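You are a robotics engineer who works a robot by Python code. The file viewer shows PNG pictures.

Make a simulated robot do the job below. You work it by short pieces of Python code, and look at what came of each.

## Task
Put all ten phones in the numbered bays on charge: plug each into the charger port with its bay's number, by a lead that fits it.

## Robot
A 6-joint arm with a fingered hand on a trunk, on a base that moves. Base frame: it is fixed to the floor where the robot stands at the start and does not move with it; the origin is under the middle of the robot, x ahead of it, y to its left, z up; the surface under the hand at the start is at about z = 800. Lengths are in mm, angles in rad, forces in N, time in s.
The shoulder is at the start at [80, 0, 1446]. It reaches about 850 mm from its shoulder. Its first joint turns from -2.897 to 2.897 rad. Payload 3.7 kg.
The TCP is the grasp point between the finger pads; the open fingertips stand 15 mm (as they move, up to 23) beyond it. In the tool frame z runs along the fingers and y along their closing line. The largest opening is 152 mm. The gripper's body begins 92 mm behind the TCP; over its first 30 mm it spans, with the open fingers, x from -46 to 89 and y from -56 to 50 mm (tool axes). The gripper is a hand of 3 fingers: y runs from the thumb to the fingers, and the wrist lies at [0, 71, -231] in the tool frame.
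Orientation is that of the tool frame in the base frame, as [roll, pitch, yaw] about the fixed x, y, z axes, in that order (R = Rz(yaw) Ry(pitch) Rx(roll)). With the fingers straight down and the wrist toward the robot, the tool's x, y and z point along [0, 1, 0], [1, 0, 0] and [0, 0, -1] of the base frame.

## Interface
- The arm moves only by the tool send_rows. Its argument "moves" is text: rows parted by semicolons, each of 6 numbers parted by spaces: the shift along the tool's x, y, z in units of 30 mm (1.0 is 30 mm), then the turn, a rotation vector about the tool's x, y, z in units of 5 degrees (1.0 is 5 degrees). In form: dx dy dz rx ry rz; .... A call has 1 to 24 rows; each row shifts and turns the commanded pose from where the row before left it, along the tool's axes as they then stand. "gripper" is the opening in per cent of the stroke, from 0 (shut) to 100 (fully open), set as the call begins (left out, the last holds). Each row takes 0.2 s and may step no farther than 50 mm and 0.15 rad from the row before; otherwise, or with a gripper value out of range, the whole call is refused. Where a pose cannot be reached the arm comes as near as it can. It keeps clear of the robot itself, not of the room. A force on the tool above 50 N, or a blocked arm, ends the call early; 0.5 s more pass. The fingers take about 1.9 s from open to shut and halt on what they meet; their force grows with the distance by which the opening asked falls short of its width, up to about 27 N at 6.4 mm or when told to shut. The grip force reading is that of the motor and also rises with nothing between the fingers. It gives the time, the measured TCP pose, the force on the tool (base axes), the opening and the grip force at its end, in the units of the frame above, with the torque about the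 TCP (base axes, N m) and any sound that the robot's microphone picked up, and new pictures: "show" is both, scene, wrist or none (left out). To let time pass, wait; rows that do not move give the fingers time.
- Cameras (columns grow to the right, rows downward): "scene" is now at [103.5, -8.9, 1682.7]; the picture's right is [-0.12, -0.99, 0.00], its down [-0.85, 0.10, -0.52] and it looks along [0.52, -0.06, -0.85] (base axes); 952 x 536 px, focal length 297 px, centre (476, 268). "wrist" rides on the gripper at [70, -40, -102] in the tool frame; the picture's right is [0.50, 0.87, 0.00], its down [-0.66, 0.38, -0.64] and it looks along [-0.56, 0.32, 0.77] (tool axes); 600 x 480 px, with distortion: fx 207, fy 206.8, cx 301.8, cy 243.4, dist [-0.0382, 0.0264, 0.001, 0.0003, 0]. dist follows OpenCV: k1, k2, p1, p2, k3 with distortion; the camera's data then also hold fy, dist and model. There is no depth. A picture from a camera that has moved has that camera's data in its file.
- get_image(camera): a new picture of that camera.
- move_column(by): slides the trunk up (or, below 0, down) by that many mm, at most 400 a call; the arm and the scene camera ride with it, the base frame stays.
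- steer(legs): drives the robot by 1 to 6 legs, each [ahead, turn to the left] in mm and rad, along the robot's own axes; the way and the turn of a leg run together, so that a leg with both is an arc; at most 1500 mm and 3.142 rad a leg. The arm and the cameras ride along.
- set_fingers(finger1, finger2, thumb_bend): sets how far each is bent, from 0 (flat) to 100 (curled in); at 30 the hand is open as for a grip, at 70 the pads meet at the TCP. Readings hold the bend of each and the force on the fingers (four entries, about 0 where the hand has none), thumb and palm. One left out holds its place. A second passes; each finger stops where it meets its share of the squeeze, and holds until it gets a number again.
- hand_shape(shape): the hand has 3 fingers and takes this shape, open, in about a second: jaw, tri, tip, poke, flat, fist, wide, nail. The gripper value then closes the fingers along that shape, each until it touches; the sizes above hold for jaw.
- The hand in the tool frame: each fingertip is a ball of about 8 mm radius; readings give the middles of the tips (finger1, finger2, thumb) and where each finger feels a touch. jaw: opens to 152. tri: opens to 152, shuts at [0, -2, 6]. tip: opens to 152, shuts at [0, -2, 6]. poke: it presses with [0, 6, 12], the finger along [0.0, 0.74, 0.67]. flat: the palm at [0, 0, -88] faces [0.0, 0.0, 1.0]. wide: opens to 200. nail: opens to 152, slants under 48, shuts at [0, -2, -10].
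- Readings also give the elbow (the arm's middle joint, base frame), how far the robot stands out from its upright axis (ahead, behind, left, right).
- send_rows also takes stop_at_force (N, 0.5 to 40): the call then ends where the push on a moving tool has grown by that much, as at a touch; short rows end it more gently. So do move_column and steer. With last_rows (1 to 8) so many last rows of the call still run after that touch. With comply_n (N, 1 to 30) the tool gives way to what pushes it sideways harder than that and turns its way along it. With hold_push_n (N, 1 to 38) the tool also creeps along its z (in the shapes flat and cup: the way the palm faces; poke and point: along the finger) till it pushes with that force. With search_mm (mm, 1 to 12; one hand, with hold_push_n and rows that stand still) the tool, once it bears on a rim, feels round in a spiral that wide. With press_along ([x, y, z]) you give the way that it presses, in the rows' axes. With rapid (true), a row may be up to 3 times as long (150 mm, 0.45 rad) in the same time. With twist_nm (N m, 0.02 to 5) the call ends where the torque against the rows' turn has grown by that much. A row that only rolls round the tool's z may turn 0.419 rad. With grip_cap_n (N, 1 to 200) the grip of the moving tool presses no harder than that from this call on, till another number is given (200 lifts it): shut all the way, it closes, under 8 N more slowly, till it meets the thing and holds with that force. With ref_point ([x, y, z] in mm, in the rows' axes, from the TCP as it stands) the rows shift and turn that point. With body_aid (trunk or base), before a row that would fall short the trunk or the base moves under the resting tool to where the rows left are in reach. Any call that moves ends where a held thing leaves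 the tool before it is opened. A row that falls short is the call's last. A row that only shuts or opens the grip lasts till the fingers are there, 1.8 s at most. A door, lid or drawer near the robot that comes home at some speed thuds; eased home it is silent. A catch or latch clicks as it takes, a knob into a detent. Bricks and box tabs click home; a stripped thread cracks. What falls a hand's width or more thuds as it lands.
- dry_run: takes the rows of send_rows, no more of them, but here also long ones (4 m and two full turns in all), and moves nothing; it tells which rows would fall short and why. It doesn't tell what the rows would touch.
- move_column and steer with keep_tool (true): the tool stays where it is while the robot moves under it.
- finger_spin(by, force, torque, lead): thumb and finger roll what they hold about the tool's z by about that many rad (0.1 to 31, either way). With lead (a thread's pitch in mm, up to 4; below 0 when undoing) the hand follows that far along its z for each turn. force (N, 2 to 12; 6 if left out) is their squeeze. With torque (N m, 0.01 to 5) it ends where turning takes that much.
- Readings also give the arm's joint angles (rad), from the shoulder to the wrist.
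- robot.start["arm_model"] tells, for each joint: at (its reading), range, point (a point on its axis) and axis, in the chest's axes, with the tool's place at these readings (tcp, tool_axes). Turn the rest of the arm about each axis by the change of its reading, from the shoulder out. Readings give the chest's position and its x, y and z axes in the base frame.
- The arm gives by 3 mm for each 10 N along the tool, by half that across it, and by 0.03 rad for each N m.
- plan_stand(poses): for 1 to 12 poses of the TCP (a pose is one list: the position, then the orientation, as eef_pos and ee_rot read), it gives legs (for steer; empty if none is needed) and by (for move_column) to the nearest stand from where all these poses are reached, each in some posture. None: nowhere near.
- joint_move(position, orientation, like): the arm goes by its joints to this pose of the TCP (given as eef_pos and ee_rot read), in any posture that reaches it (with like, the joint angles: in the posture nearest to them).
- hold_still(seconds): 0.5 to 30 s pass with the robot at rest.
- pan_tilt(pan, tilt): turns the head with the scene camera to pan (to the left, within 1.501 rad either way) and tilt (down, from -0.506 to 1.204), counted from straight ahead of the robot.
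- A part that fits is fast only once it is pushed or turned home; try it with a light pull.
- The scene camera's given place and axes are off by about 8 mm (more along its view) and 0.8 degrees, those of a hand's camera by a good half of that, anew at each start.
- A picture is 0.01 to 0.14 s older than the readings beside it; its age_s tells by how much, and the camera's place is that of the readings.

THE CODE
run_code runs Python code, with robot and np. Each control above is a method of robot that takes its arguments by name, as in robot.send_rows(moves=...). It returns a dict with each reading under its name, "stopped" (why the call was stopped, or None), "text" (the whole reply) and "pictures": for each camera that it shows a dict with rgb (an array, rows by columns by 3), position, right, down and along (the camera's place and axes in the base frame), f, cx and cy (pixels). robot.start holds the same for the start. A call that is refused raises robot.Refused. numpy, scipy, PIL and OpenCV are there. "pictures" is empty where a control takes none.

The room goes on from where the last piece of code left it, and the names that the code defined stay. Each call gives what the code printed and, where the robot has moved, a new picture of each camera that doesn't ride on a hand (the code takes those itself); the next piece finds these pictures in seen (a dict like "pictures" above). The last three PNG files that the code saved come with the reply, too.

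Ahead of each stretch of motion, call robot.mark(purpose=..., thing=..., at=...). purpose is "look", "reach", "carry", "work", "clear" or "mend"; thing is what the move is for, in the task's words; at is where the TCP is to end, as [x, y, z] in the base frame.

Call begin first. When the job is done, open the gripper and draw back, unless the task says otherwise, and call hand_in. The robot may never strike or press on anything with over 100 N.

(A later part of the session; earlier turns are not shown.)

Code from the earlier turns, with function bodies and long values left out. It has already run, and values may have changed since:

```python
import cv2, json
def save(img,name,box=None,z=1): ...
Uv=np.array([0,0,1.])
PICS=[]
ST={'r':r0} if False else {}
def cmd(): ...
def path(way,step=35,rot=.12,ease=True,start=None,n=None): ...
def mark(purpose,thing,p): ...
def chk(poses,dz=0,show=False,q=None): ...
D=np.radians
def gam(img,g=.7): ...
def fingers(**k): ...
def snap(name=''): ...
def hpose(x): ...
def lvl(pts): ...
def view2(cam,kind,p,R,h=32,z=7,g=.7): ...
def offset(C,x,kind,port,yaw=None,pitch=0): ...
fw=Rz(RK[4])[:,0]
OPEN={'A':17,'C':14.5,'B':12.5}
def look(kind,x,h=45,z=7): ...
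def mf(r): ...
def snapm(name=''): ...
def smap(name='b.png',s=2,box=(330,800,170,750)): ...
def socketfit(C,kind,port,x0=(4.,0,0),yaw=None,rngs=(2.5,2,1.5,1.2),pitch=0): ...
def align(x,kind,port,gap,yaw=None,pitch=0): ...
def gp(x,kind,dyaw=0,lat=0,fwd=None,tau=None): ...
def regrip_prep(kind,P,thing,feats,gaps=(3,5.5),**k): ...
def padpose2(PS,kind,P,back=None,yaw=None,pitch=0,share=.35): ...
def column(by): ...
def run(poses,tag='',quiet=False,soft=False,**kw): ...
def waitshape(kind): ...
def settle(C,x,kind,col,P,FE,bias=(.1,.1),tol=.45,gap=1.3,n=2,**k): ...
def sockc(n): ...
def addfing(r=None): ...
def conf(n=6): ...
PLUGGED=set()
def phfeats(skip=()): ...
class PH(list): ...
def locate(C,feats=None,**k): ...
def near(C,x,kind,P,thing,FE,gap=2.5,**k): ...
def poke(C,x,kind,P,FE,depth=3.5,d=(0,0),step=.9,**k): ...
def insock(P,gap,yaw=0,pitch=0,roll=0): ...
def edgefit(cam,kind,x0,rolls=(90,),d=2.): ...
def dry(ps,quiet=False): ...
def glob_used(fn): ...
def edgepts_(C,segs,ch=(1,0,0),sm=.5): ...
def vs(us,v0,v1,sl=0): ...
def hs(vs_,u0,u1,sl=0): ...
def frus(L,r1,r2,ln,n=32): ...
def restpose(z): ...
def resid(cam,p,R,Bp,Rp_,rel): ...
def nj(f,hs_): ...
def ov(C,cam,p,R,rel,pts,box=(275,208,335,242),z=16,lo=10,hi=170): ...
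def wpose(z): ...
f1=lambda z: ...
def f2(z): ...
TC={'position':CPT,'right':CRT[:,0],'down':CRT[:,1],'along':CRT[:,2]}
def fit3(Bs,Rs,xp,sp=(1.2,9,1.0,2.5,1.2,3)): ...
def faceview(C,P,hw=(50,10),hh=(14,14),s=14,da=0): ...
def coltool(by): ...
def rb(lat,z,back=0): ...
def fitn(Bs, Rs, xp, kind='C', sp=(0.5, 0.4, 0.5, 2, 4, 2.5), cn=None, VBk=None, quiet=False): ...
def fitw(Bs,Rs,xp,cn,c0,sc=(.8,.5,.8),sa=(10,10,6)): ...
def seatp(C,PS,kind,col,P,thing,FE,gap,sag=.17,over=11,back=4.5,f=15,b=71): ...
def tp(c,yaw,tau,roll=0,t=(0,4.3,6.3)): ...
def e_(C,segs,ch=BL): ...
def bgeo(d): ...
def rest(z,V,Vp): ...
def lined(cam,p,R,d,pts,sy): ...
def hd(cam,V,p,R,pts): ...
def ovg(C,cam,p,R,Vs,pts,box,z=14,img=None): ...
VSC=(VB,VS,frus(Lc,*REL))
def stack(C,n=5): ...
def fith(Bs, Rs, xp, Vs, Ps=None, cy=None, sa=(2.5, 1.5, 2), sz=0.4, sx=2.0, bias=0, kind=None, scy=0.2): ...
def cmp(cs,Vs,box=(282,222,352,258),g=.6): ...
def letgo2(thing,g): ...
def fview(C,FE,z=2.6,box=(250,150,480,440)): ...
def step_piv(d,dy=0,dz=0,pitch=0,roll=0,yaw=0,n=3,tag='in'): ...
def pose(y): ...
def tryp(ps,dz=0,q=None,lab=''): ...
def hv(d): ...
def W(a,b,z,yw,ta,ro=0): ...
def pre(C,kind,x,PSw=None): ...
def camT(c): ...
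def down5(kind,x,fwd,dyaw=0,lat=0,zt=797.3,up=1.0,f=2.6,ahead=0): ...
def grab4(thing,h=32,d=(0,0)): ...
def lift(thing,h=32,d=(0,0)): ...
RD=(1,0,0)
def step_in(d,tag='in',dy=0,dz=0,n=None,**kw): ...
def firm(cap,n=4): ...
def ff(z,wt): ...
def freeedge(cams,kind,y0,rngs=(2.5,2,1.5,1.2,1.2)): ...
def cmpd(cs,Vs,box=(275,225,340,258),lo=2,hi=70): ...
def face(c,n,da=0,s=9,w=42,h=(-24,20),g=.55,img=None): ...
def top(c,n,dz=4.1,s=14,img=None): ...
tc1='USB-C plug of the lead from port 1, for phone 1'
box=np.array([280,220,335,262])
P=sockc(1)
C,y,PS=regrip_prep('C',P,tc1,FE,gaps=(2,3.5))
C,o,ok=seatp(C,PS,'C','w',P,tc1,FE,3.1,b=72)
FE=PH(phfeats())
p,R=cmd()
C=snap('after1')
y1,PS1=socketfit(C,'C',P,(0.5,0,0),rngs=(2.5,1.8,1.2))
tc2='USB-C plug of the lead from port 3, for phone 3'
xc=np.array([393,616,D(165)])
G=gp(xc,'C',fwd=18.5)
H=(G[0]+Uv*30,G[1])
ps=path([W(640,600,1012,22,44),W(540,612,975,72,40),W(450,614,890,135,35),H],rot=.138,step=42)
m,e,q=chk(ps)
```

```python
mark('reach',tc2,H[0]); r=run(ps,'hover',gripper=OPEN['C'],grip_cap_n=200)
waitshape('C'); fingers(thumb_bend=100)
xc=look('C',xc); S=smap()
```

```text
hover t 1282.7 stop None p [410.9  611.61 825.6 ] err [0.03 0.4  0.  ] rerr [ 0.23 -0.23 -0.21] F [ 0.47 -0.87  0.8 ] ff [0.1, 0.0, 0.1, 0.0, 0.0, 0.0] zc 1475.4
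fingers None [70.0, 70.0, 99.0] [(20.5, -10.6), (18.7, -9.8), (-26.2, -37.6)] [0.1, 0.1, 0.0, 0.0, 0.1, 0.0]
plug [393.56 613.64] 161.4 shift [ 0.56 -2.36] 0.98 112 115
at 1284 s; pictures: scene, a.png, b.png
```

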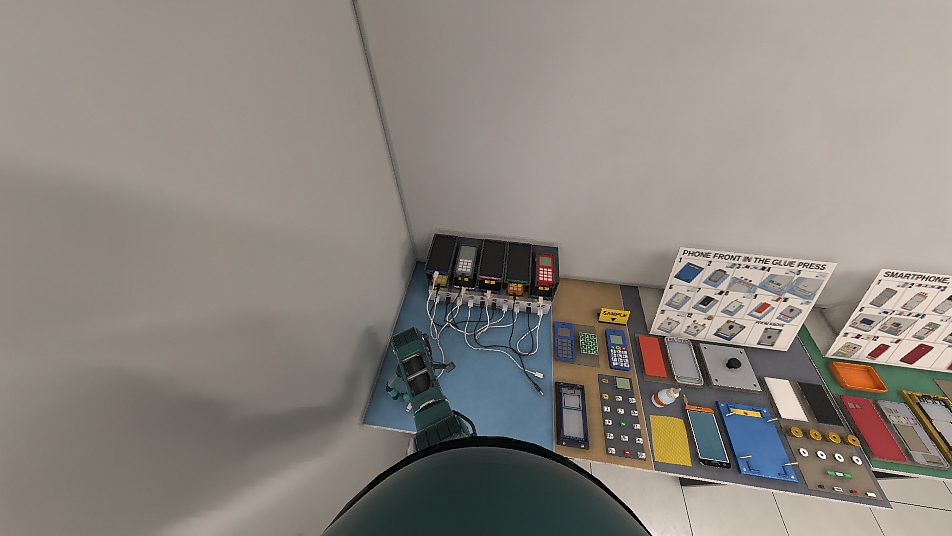

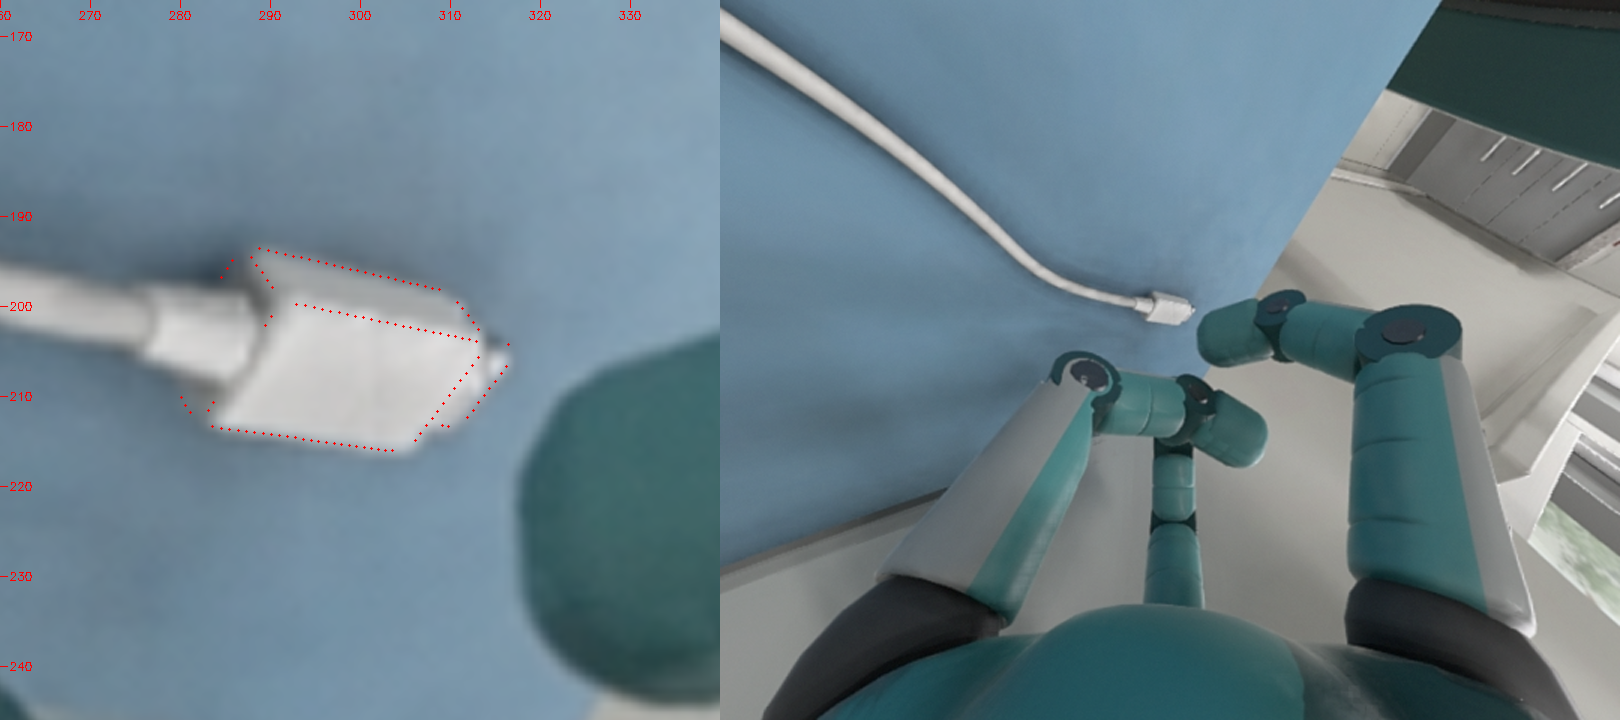

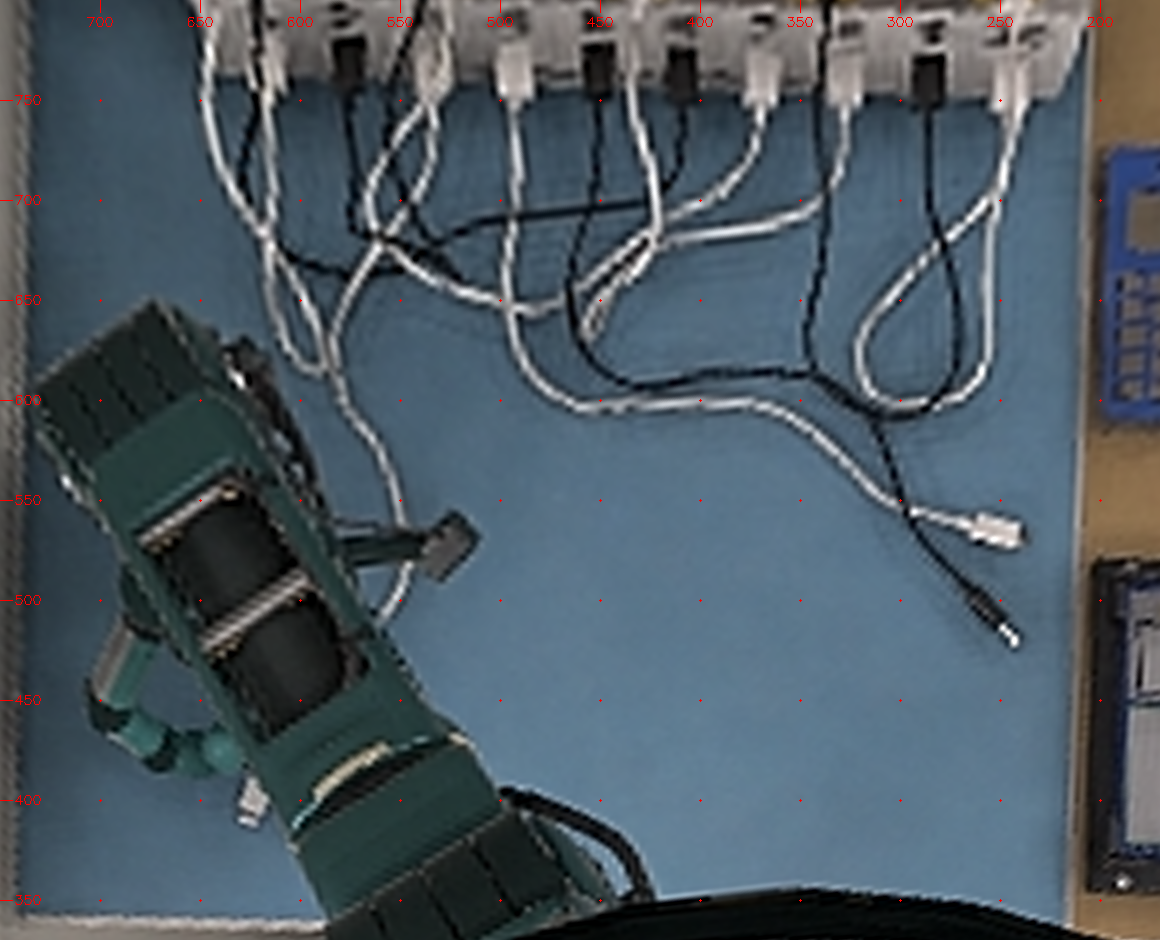

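```python
C=[c for c in PICS if c['name']=='hover'][-1]; yb,PSb=edgefit(C['cam'],'C',xc,rolls=(0,),d=1.)
xc=np.r_[(yb[:2]+xc[:2])/2,(yb[2]+xc[2])/2]
G=gp(xc,'C',fwd=18.5); mark('reach',tc2,G[0])
Cpre=down5('C',xc,18.5,zt=797.8,up=1.1)
xpre=pre(Cpre,'C',xc)
```

```text
[(np.float64(86.2), [394.0, 613.2, 161.1, 0.6, -4.8]), (np.float64(85.9), [394.0, 613.3, 160.9, 0.6, -4.8]), (np.float64(85.9), [394.0, 613.3, 160.9, 0.6, -4.8])]
{'a touch in row 4; it went on from row 8': ''}
touch t 1287.1 stop None p [411.99 607.62 797.3 ] err [0.7  0.12 3.6 ] rerr [0.11 0.15 0.26] F [ 0.33 -0.38  0.  ] ff [0.1, 0.1, 0.0, 0.1, 0.1, 0.0] zc 1475.4
z 798.0 [0.1, 0.1] [] [array([ 3.8, 17.6, 14.4]), array([  3.2, -16.2,  13.2])]
xpre [19.5   0.53  6.82 -0.26 -4.17  0.05]
at 1287 s; pictures: scene, b.png, a.png
```

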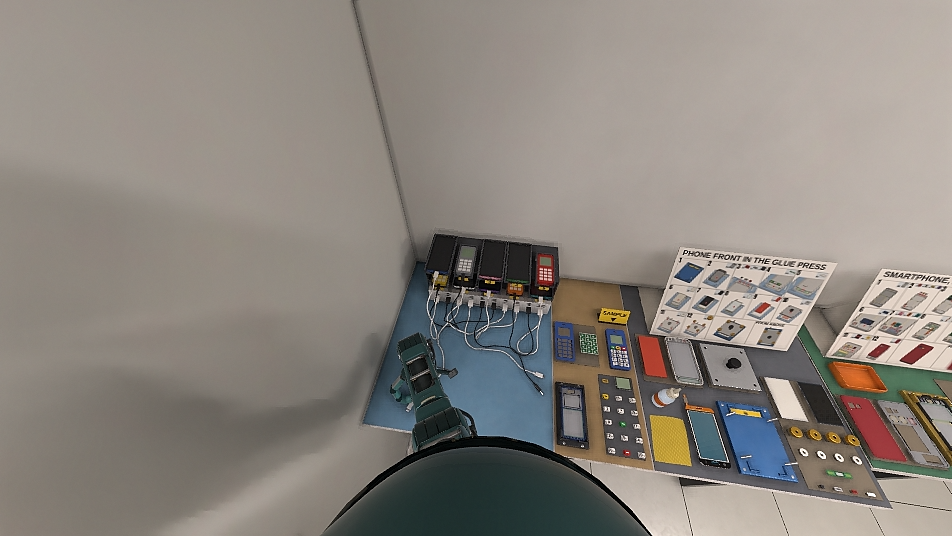

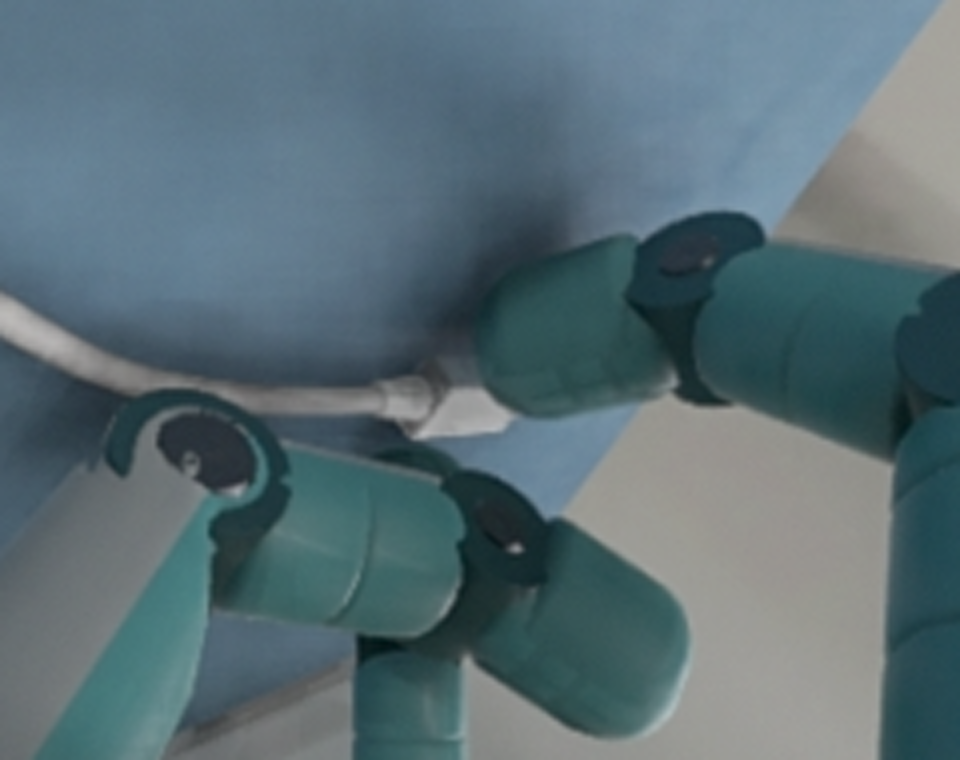

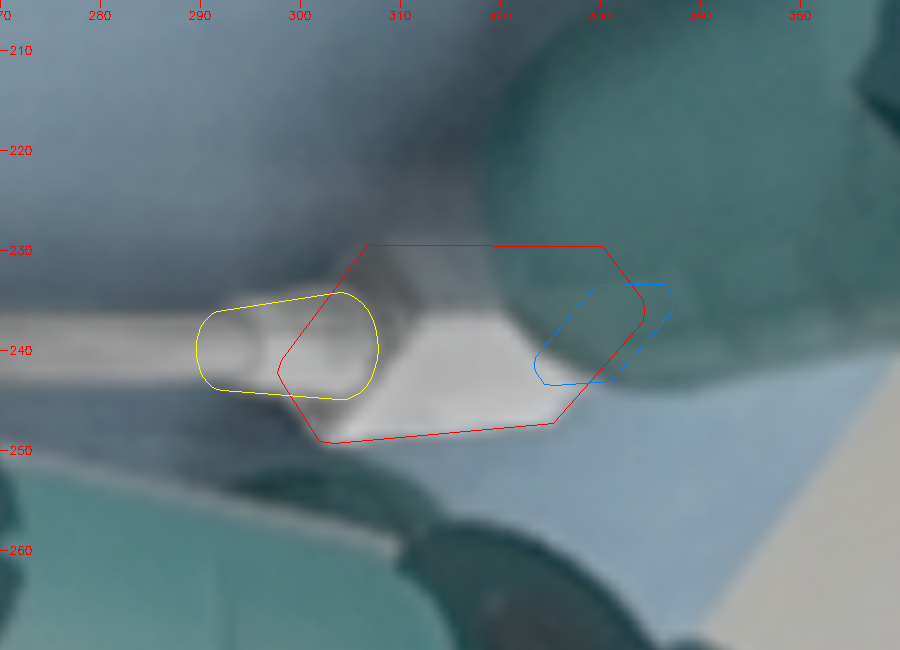

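```python
r=fingers(finger1=100,finger2=100)
print(lvl(r['fingertips'][:2]),lvl([q for q in r['touch'][:2] if q is not None]),mf(r))
C=snapm('closed'); Cc=stack(C,4)
xx=np.array([19.5,0,6.5,0,-3.5,0])
save(ovg(Cc,TC,*hpose(xx),VSC,[],box,z=18),'a.png')
```

```text
fingers None [72.0, 73.0, 100.0] [(17.1, -9.3), (14.0, -10.5), (-28.6, -41.2)] [14.2, 14.2, 0.0, 0.0, 0.0, 0.1]
[array([ 2.5, 14.9, 12.2]), array([  0.8, -12.1,  12.6])] [array([6.1, 5.9, 7.3]), array([ 5.5, -5.3,  7. ])] [-0.14  0.07  0.33]
noise 1.8473552384661764
at 1288 s; pictures: scene, a.png
```

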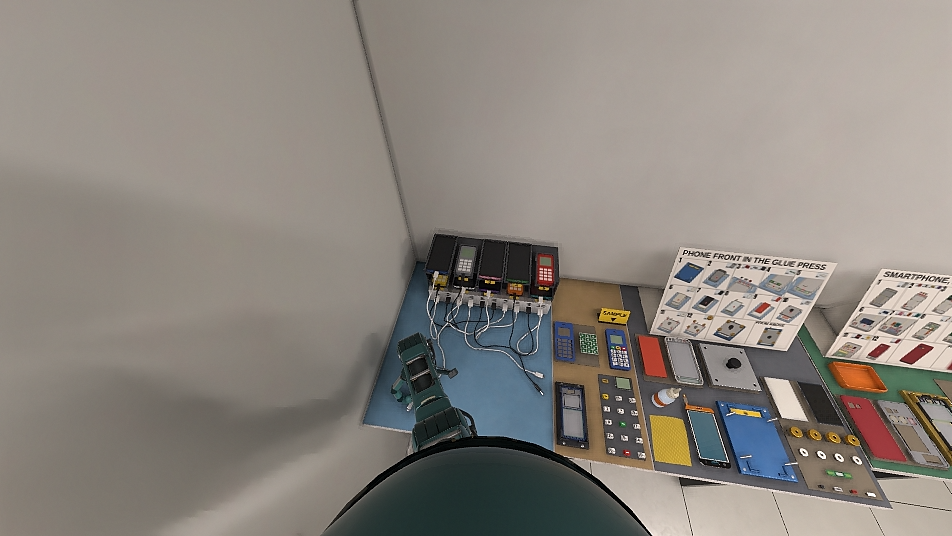

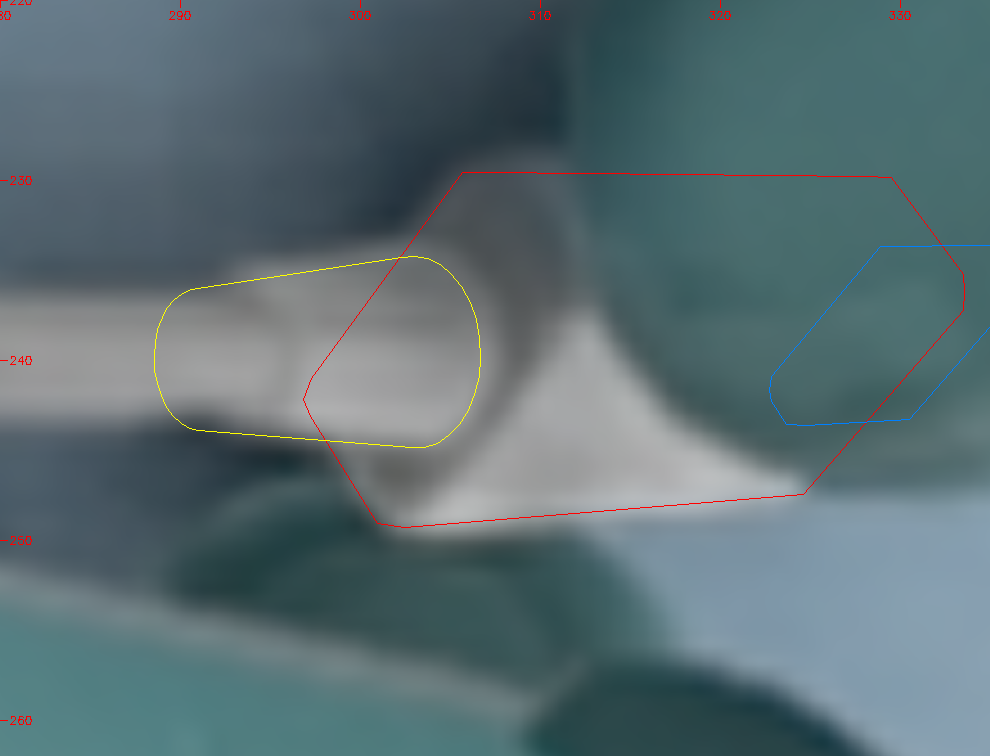

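```python
C=lift(tc2,d=(8,-4)); Cs=stack(C,6); print(conf(),ST['r']['bend'])
save(np.vstack([ovg(c,TC,*hpose(xx),VSC,[],np.array([280,222,335,256]),z=16) for c in (Cc,Cs)]),'a.png')
```

```text
lift t 1289.4 stop None p [419.23 605.05 831.7 ] err [-0.06  1.56  6.  ] rerr [0.17 0.14 0.2 ] F [ 0.54 -0.29 -0.5 ] ff [14.3, 14.3, 0.0, 0.0, 0.0, 0.0] zc 1475.4
[array([ 2.5, 14.9, 12.2]), array([  0.8, -12.1,  12.6])] [array([6.5, 6. , 7.2]), array([ 6.7, -6.7,  6.8])]
noise 3.1002293901794102
(array([6.2 , 0.69, 7.08]), np.float64(0.165)) [72.0, 73.0, 100.0]
at 1289 s; pictures: scene, a.png
```

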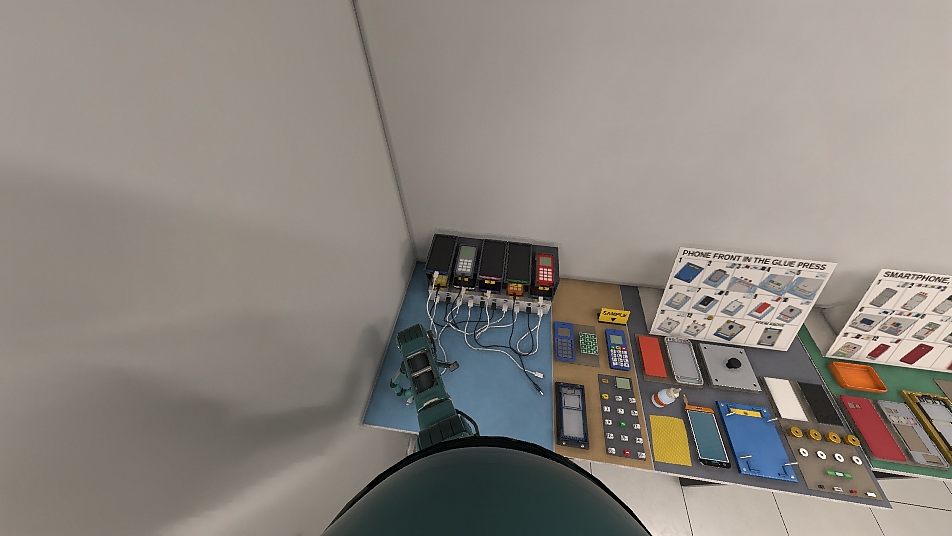

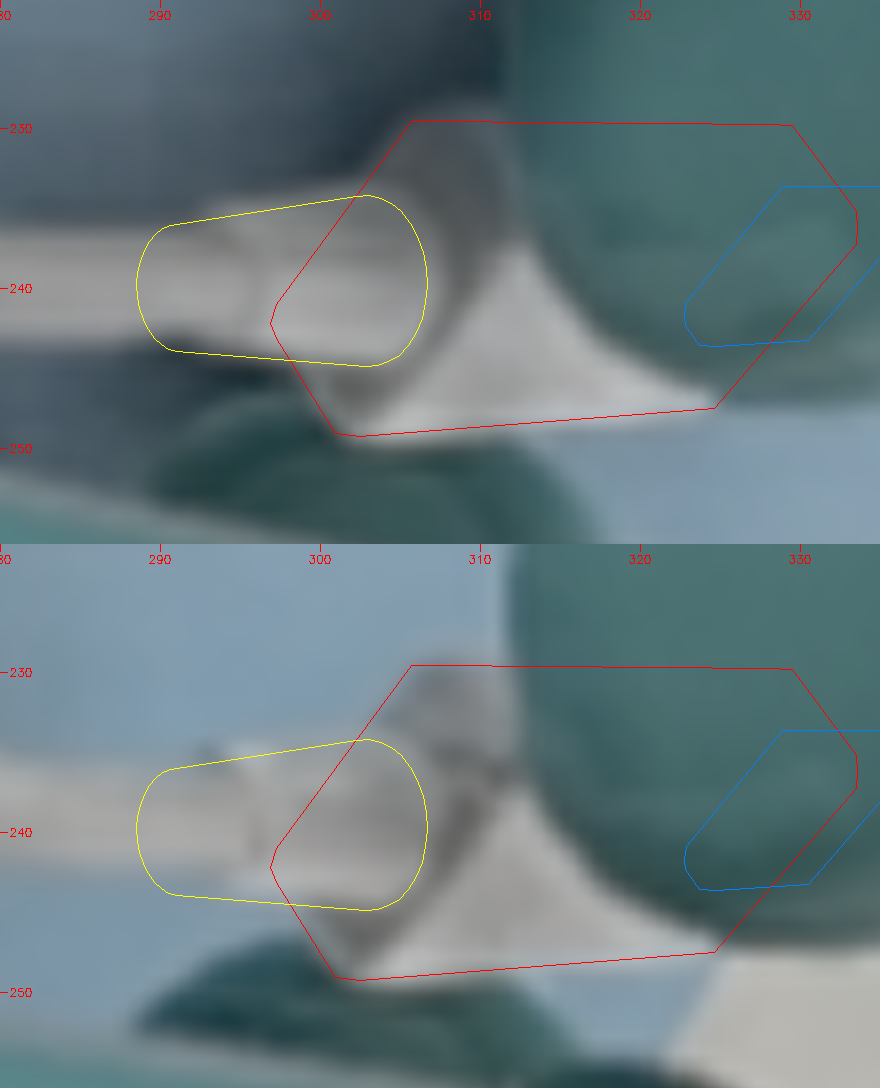

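```python
x=np.array([19.5,.2,7.0,0,-1.5,0]); xl=x.copy(); Cl=Cs; P=sockc(3)
T=align(x,'C',P,15)
ps=path([W(448,575,875,125,35),W(497,510,925,75,37),W(570,448,965,26,40),T],step=36,rot=.138)
print(len(ps),chk(ps)[:2])
if len(ps)<=24 and dry(ps):
    mark('carry',tc2,T[0]); r=run(ps,'carry'); addfing(r)
    print(r['bend'],lvl(r['fingertips'][:2]),lvl(r['touch'][:2]))
    C=snap('front3'); locate(C,FE); offset(C,x,'C',P)
    Cs=stack(C,6)
    save(np.vstack([ovg(c,TC,*hpose(x),VSC,[],np.array([280,222,335,256]),z=16) for c in (Cl,Cs)]),'a.png'); save(gam(Cs['rgb'],.8),'b.png',z=2)
```

```text
23 (np.float64(0.083), np.float64(0.0))
dry: ok
carry t 1294.5 stop None p [709.07 432.09 973.6 ] err [1.63 3.94 4.33] rerr [ 0.17  0.12 -0.01] F [ 0.1 -0.2 -0.4] ff [14.6, 14.5, 0.0, 0.0, 0.1, 0.0] zc 1475.4
[72.0, 73.0, 100.0] [array([ 2.5, 14.9, 12.2]), array([  0.8, -12.1,  12.6])] [array([6.1, 6.4, 7.8]), array([ 6.6, -6.3,  7.2])]
locate2 [ 0.68 -0.13  1.57  0.1   0.14  0.03] sd [0.15 0.08 0.11] med 0.29 [('L2', 31), ('L5', 11), ('S5', 7), ('L7', 24), ('L8', 21), ('L9', 8), ('D3', 36), ('D4', 37), ('D5', 43), ('D6', 31), ('D8', 9)]
tip-port (fwd,left,up) [-13.17   2.39   4.45] angle (roll,-pitch,yaw) [ 0.2   0.19 -0.01]
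noise 2.0108698733077044
at 1294 s; pictures: scene, a.png, b.png
```

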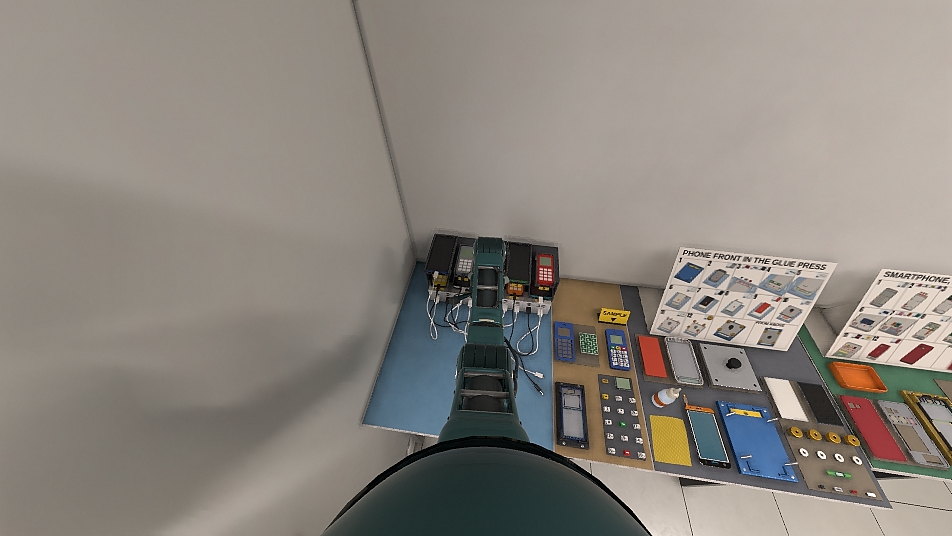

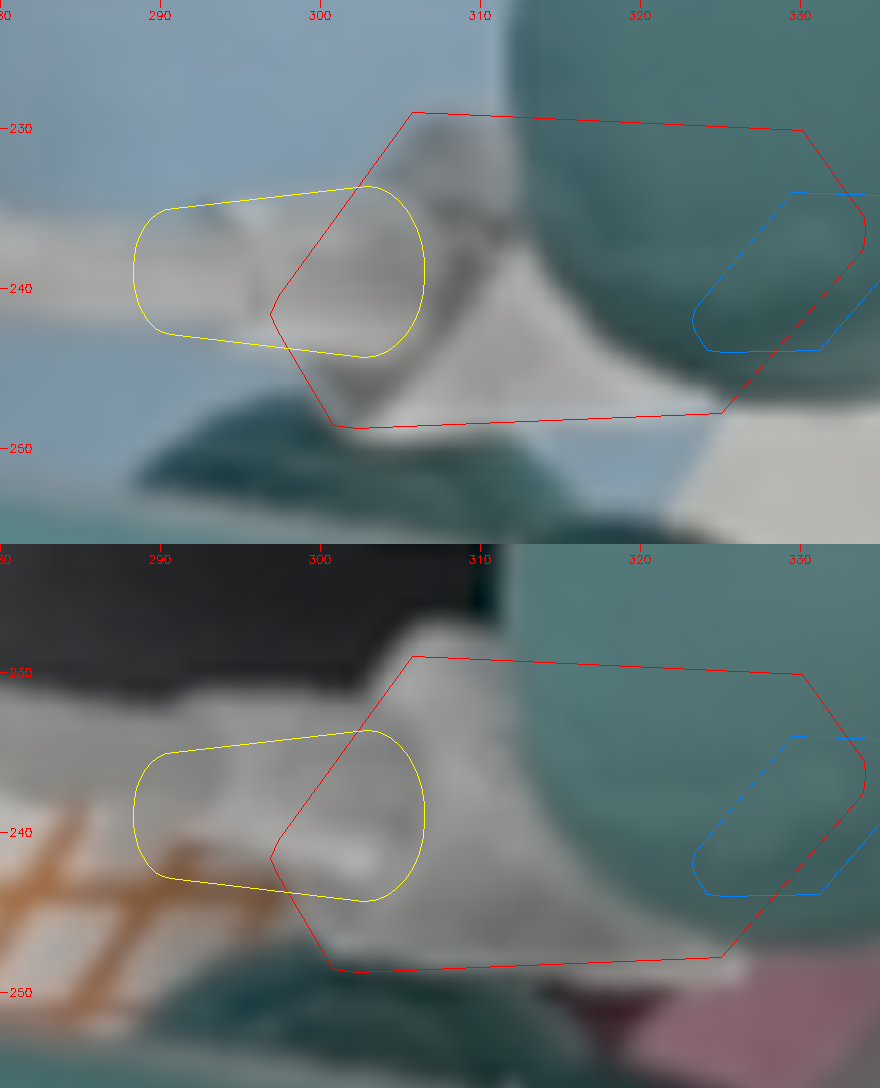

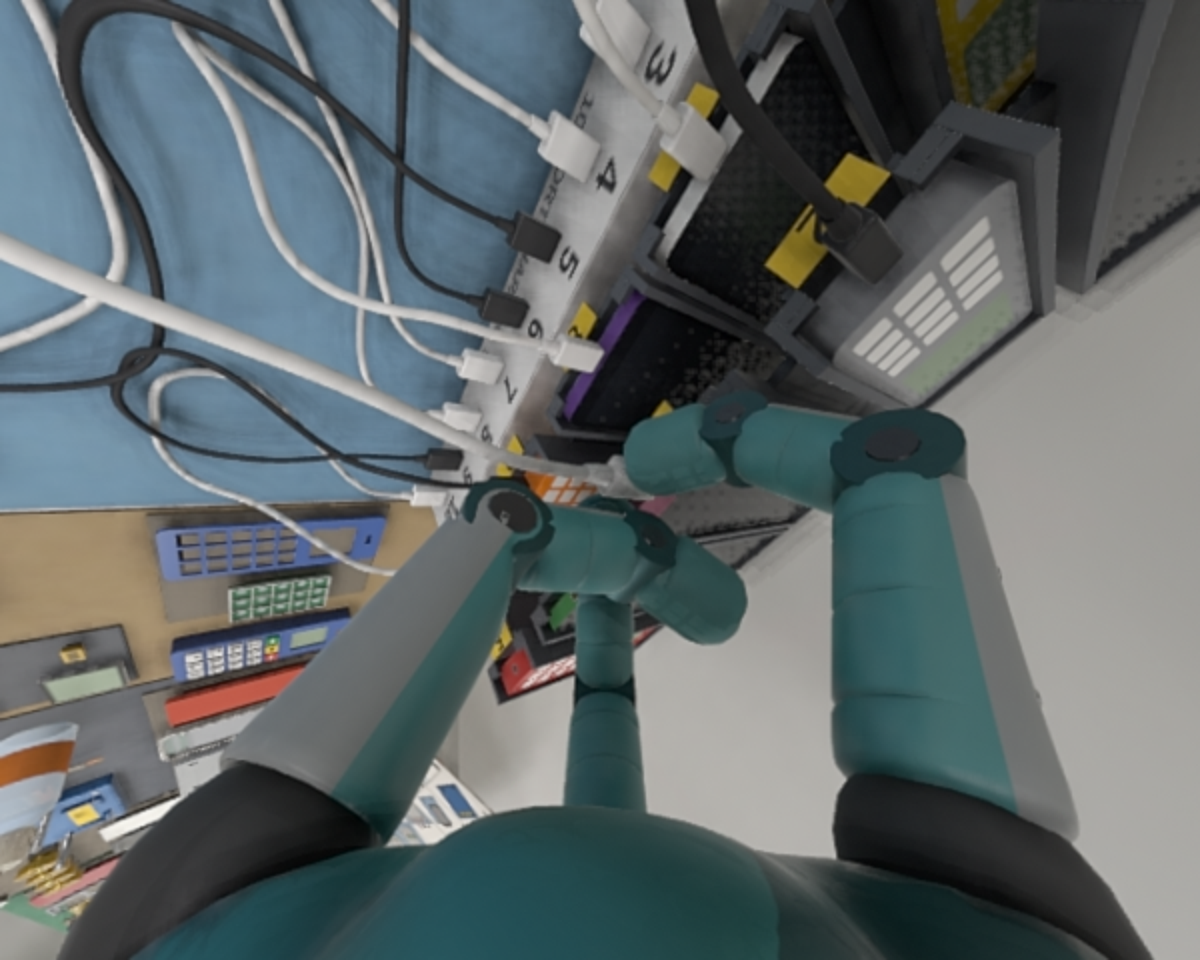

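```python
Cs=stack(C,10)
Bs=np.r_[e_(Cs,vs([306.5,308,309.5],223,230),RD),e_(Cs,hs([228.3,229.7],300,307),RD),e_(Cs,vs([303,306,309,312,315,318],252,245),(0,1,0)),e_(Cs,vs([322.5,324.5],252,246),(0,1,0)),e_(Cs,hs([247.8],330,324),(0,1,0))]
Rs=np.r_[e_(Cs,vs([293,296,299,301],228,234),RD),e_(Cs,vs([292,294,296],244,239),(0,0,1))]
x=fith(Bs,Rs,xl,VSC,sa=(2,8,3.5),bias=.35,sx=1,sz=.4,scy=.3)
save(ovg(Cs,TC,*hpose(x),VSC,np.r_[Bs,Rs],box,z=18),'a.png'); offset(C,x,'C',P)
Cs['cam']=dict(C['cam']); Cs['cam']['rgb']=Cs['rgb']
y2,PS2=socketfit(Cs,'B',sockc(2),(1.3,0,0),rngs=(2.5,1.8,1.2)); save(view2(Cs['cam'],'B',*PS2,h=40,z=10),'b.png')
y8,_=socketfit(Cs,'C',sockc(8),(.5,0,0),rngs=(2.5,1.8,1.2)); y7,_=socketfit(Cs,'C',sockc(7),(.5,0,0),rngs=(2.5,1.8,1.2))
```

```text
noise 1.2940545590901307
[18.95 -0.31  8.14 -3.68  2.6   0.3   0.4 ] tip [25.23 -0.71  8.43] [0.38 0.36 0.38] was [25.8   0.2   6.84] [-0.2 -0.1  0.2  0.1 -0.1 -0.1  0.3  0.1 -0.1  0.1  0.3 -0.2 -0.2  0.1 -0.   0.   0.1 -0.   0.  -0.4  0.2] [ 0.5  0.6 -0.5 -1.8  0.5  0.1  0.3]
tip-port (fwd,left,up) [-13.78   1.48   6.03] angle (roll,-pitch,yaw) [ 0.46 -3.92 -3.69]
in socket: gap,yaw,pitch,dy,dz,roll [ 2.13  1.39 -0.82 -0.16  0.    4.97] rms 0.29 70
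in socket: gap,yaw,pitch,dy,dz,roll [ 0.77 -0.94 -0.34  0.29 -0.07 -0.65] rms 0.36 105
in socket: gap,yaw,pitch,dy,dz,roll [ 1.25  0.86 -5.97 -0.39  0.14  1.73] rms 0.66 107
at 1294 s; pictures: a.png, b.png
```

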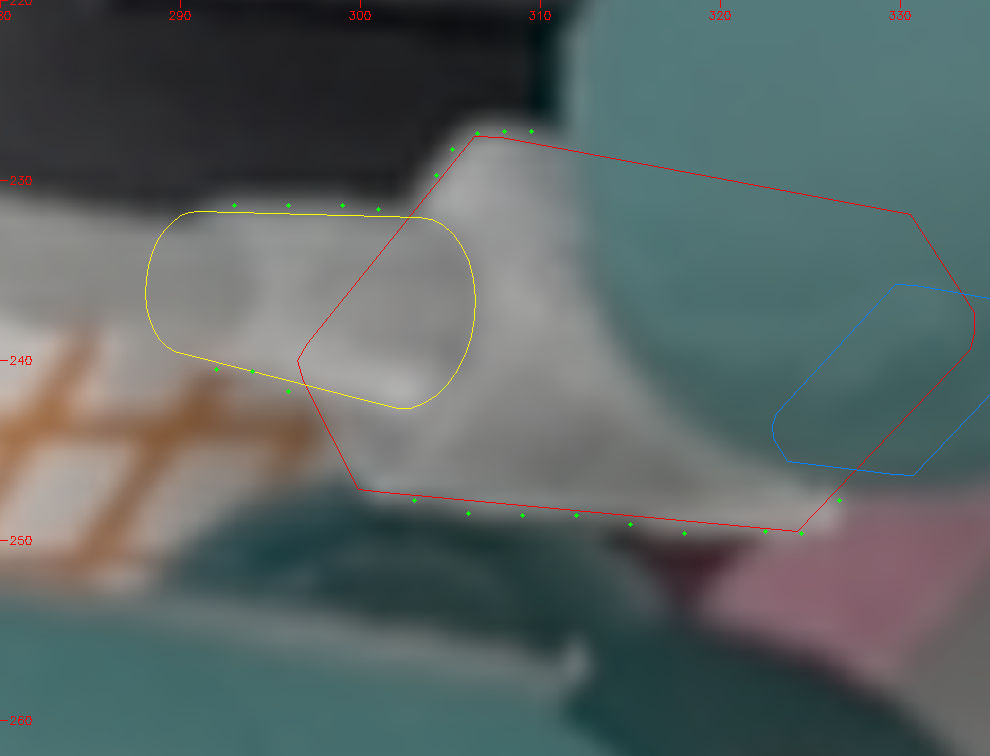

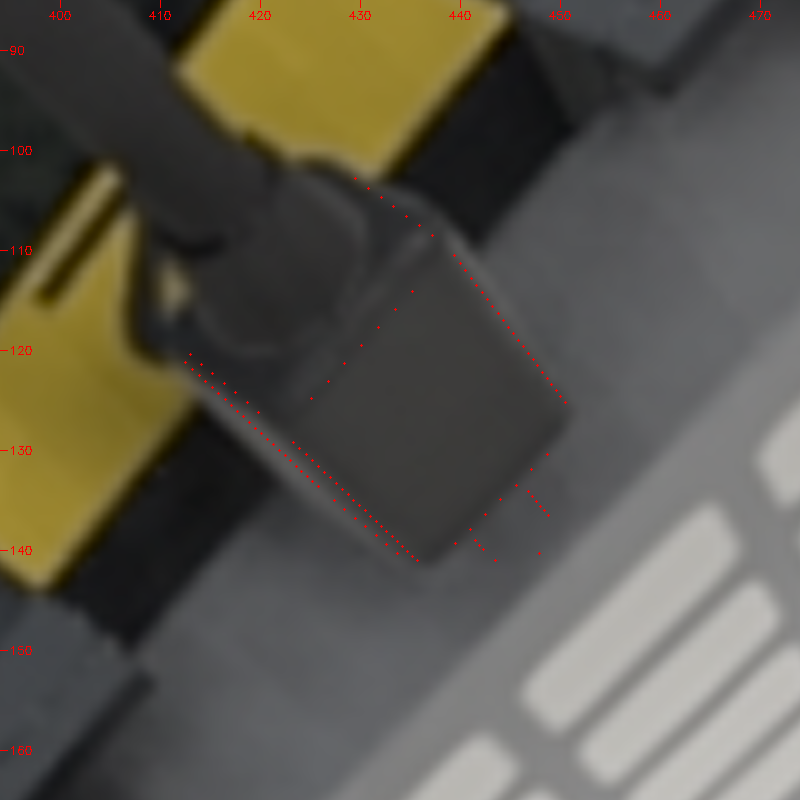

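```python
x=fith(Bs,Rs,xl,VSC,sa=(1.1,8,3.),bias=.35,sx=1,sz=.4,scy=.25)
T2=align(x,'C',P,2.5); T3=align(x,'C',P,-8); Gp=padpose2(insock(P,3),'C',P)
m=lambda T: (lambda o:(round(float(o[0]),2),round(o[2][-1][3],2),round(o[2][-1][5],2)))(chk([T2,T]))
print(m(T2),m(T3),m((T2[0]+[-7,0,29],T2[1])),m((Gp[0]+[0,0,12],Gp[1])),m((Gp[0]+[14,0,3],Gp[1])),m((Gp[0]+[-14,0,30],Gp[1])))
```

```text
[19.05 -0.05  8.28 -2.78  3.21  0.14  0.39] tip [25.34 -0.36  8.64] [0.35 0.35 0.38] was [25.8   0.2   6.84] [-0.2 -0.1  0.2  0.1 -0.1 -0.   0.4  0.2 -0.1  0.2  0.4 -0.1 -0.2 -0.2  0.   0.1  0.1 -0.  -0.1 -0.4  0.1] [ 0.4  0.5 -0.5 -2.5  0.6  0.   0.3]
(0.17, np.float64(0.92), np.float64(-1.84)) (0.17, np.float64(0.82), np.float64(-1.79)) (0.03, np.float64(1.09), np.float64(-1.98)) (0.1, np.float64(1.11), np.float64(-1.91)) (0.17, np.float64(0.97), np.float64(-1.82)) (0.0, np.float64(1.26), np.float64(-2.01))
at 1294 s; pictures: none, as the robot has not moved
```

```python
C=near(C,x,'C',P,tc2,FE)
C1=stack(C,5); cmp((Cs,C1),VSC)
```

```text
locate2 [ 0.05 -0.8  -0.08 -0.01  0.1   0.02] sd [0.13 0.07 0.11] med 0.33 [('L2', 30), ('L3', 6), ('S5', 7), ('L7', 24), ('L8', 22), ('L9', 9), ('D3', 29), ('D4', 36), ('D5', 35), ('D6', 25), ('D8', 8)]
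tip-port (fwd,left,up) [-1.6  -2.15  1.34] angle (roll,-pitch,yaw) [-0.29  0.06 -0.06]
noise 3.596241083664471
at 1296 s; pictures: scene, a.png
```

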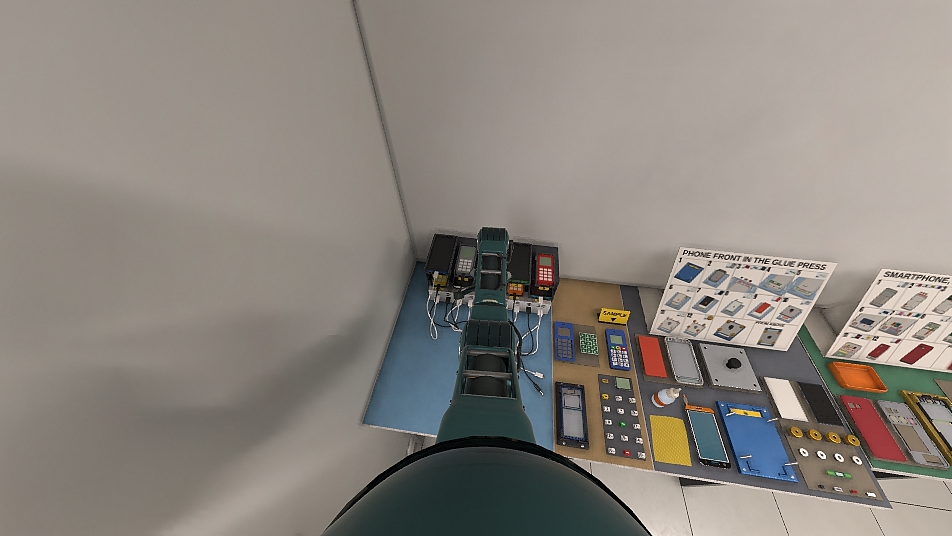

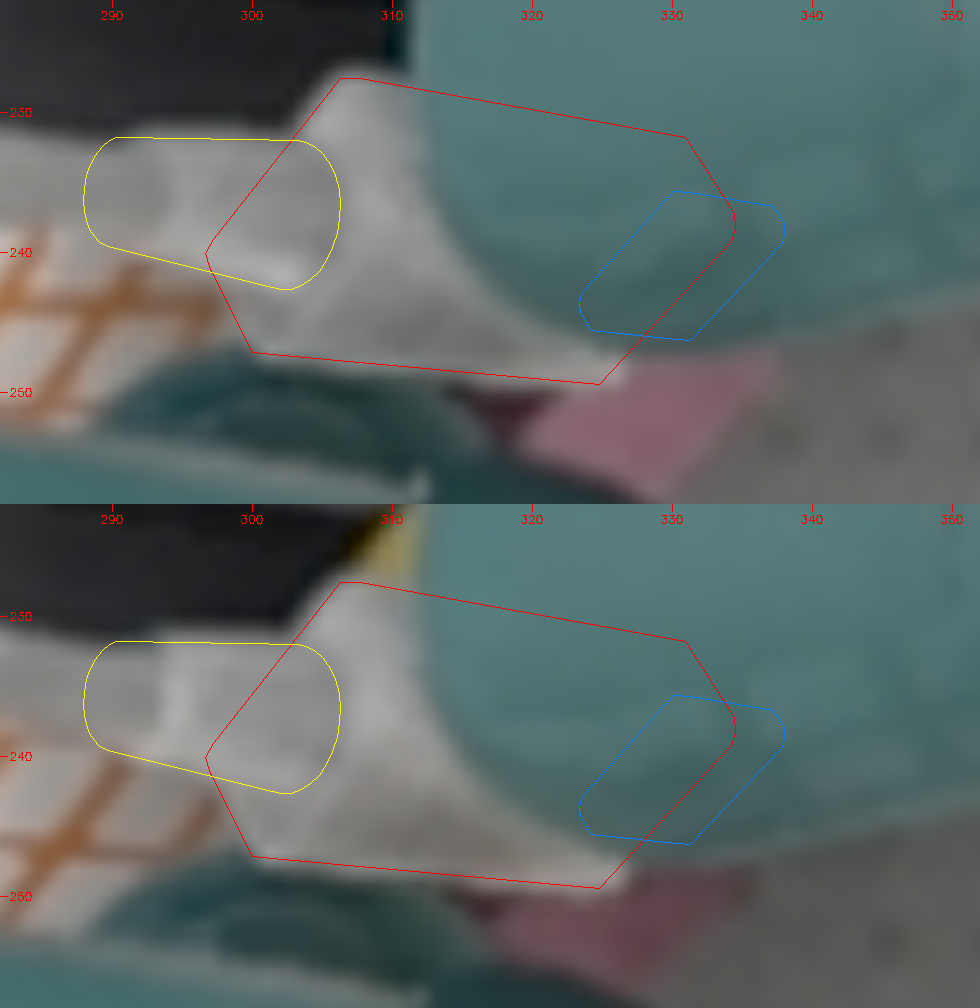

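```python
C,ok=settle(C,x,'C','w',P,FE,n=1,gap=1.6,bias=(0,.2)); print(ok,mf(ST['r']))
```

```text
locate2 [-1.   -0.03  0.37  0.02  0.12  0.01] sd [0.12 0.08 0.11] med 0.32 [('L2', 29), ('L4', 5), ('S4', 6), ('S5', 7), ('L7', 24), ('L8', 21), ('L9', 9), ('D3', 32), ('D4', 36), ('D5', 35), ('D6', 22)]
tip-port (fwd,left,up) [-3.02 -0.21  0.04] angle (roll,-pitch,yaw) [-0.31  0.12 -0.08]
True [ 0.86 -0.03  0.3 ]
at 1296 s; pictures: scene
```

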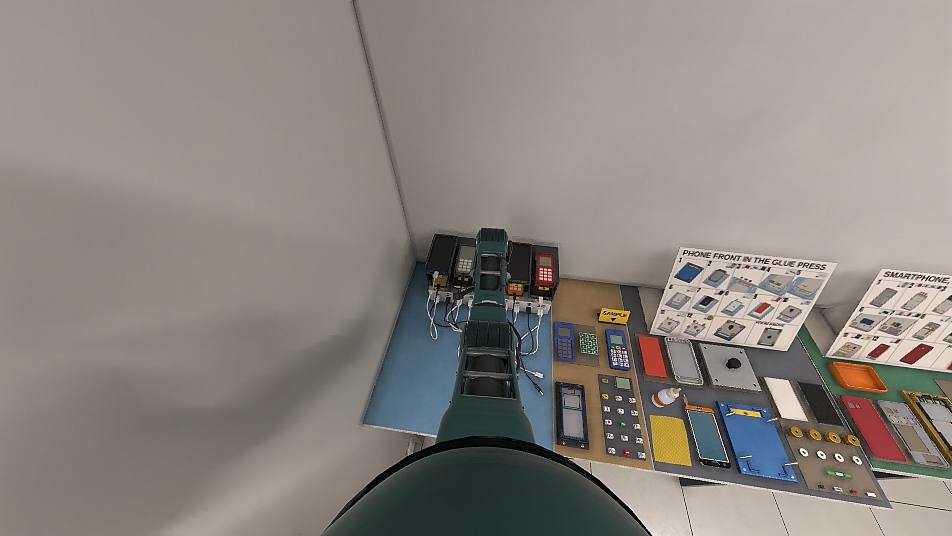

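```python
C=poke(C,x,'C',P,FE,depth=3.6,d=(0,.2))
C2=stack(C,5); cmp((C1,C2),VSC)
```

```text
F [-2.21  0.07  0.03] T [-0.03 -0.05 -0.01] acts at y,z [-5. 24.]
None
locate2 [-0.29 -0.31  0.19  0.02  0.12  0.04] sd [0.1  0.07 0.1 ] med 0.34 [('L2', 29), ('L3', 5), ('L4', 8), ('S4', 10), ('S5', 7), ('L7', 24), ('L8', 22), ('L9', 6), ('D3', 33), ('D4', 37), ('D5', 35), ('D6', 25), ('D8', 7)]
tip-port (fwd,left,up) [ 1.28  0.59 -0.39] angle (roll,-pitch,yaw) [-0.32  0.08 -0.08]
touch [array([6.6, 6.9, 6.6]), array([ 6.1, -5.6,  7.2])] tips [array([ 2.5, 14.9, 12.2]), array([  0.8, -12.1,  12.6])] [15.6, 15.4]
noise 1.506397931833653
at 1298 s; pictures: scene, a.png
```

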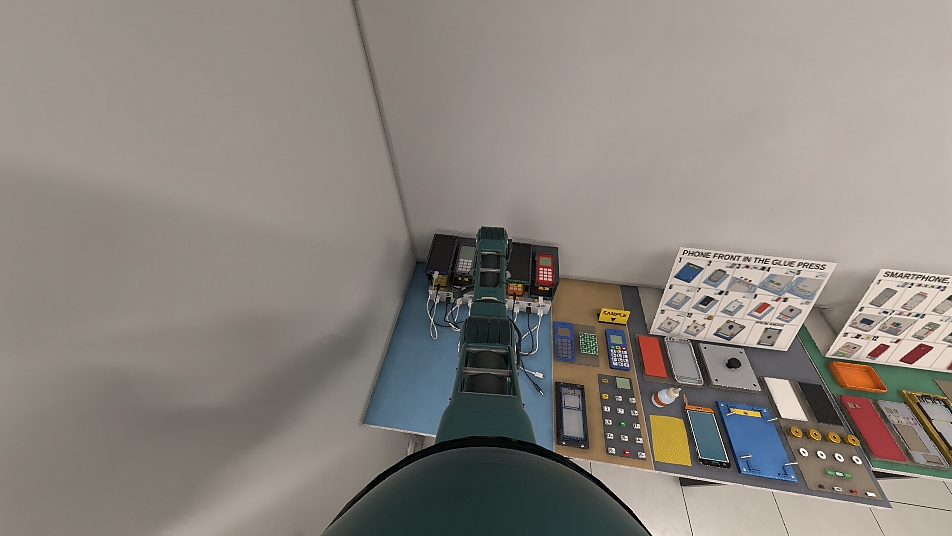

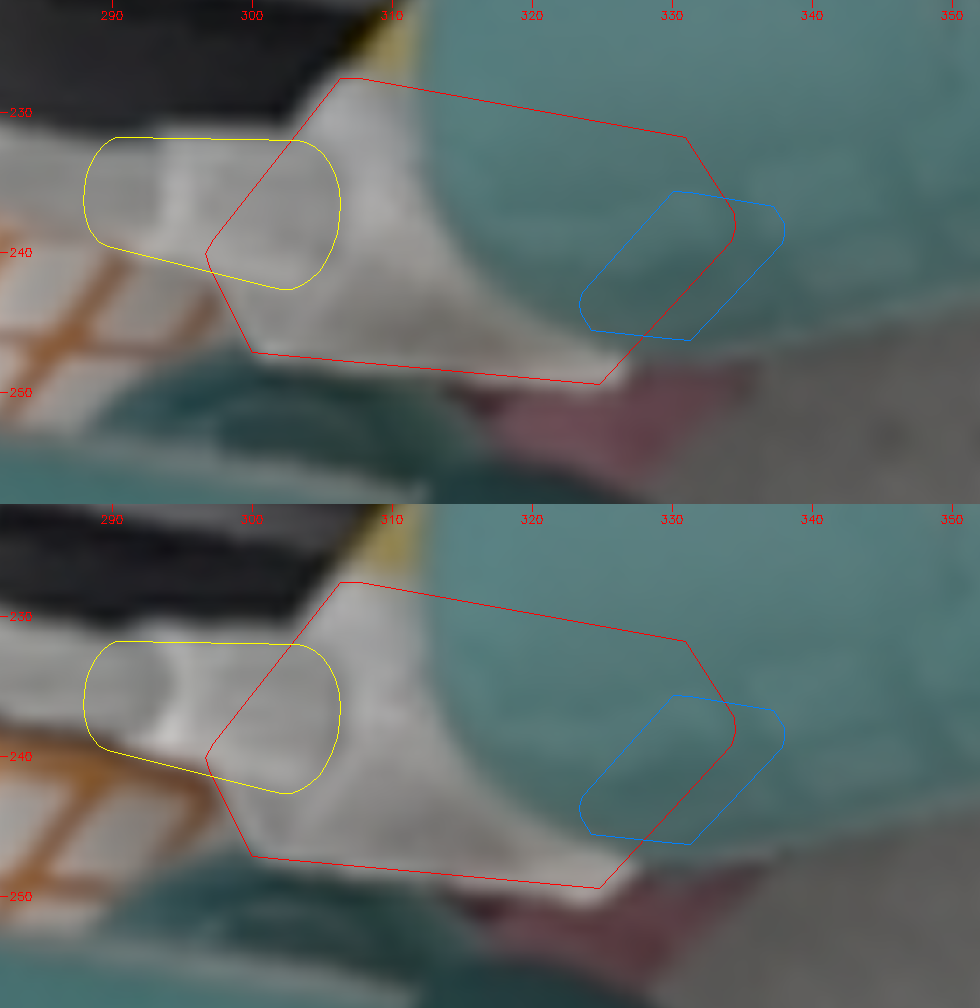

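```python
C=step_in(3.3,dy=-.6,dz=.8)
C3=stack(C,4); cmp((C2,C3),VSC)
```

```text
F [-4.8   0.88  0.12] T [ 0.02 -0.03  0.04] acts at y,z [8. 5.]
None [16.3, 15.7] [72.0, 74.0] [array([5.5, 8.6, 7. ]), array([ 5. , -4.3,  8.7])] [array([ 2.5, 14.9, 12.2]), array([ -0.8, -11.9,  14.6])]
tip-port (fwd,left,up) [4.15 0.92 0.71] angle (roll,-pitch,yaw) [-0.29  0.14  0.03]
noise 3.7108450932923023
at 1300 s; pictures: scene, a.png
```

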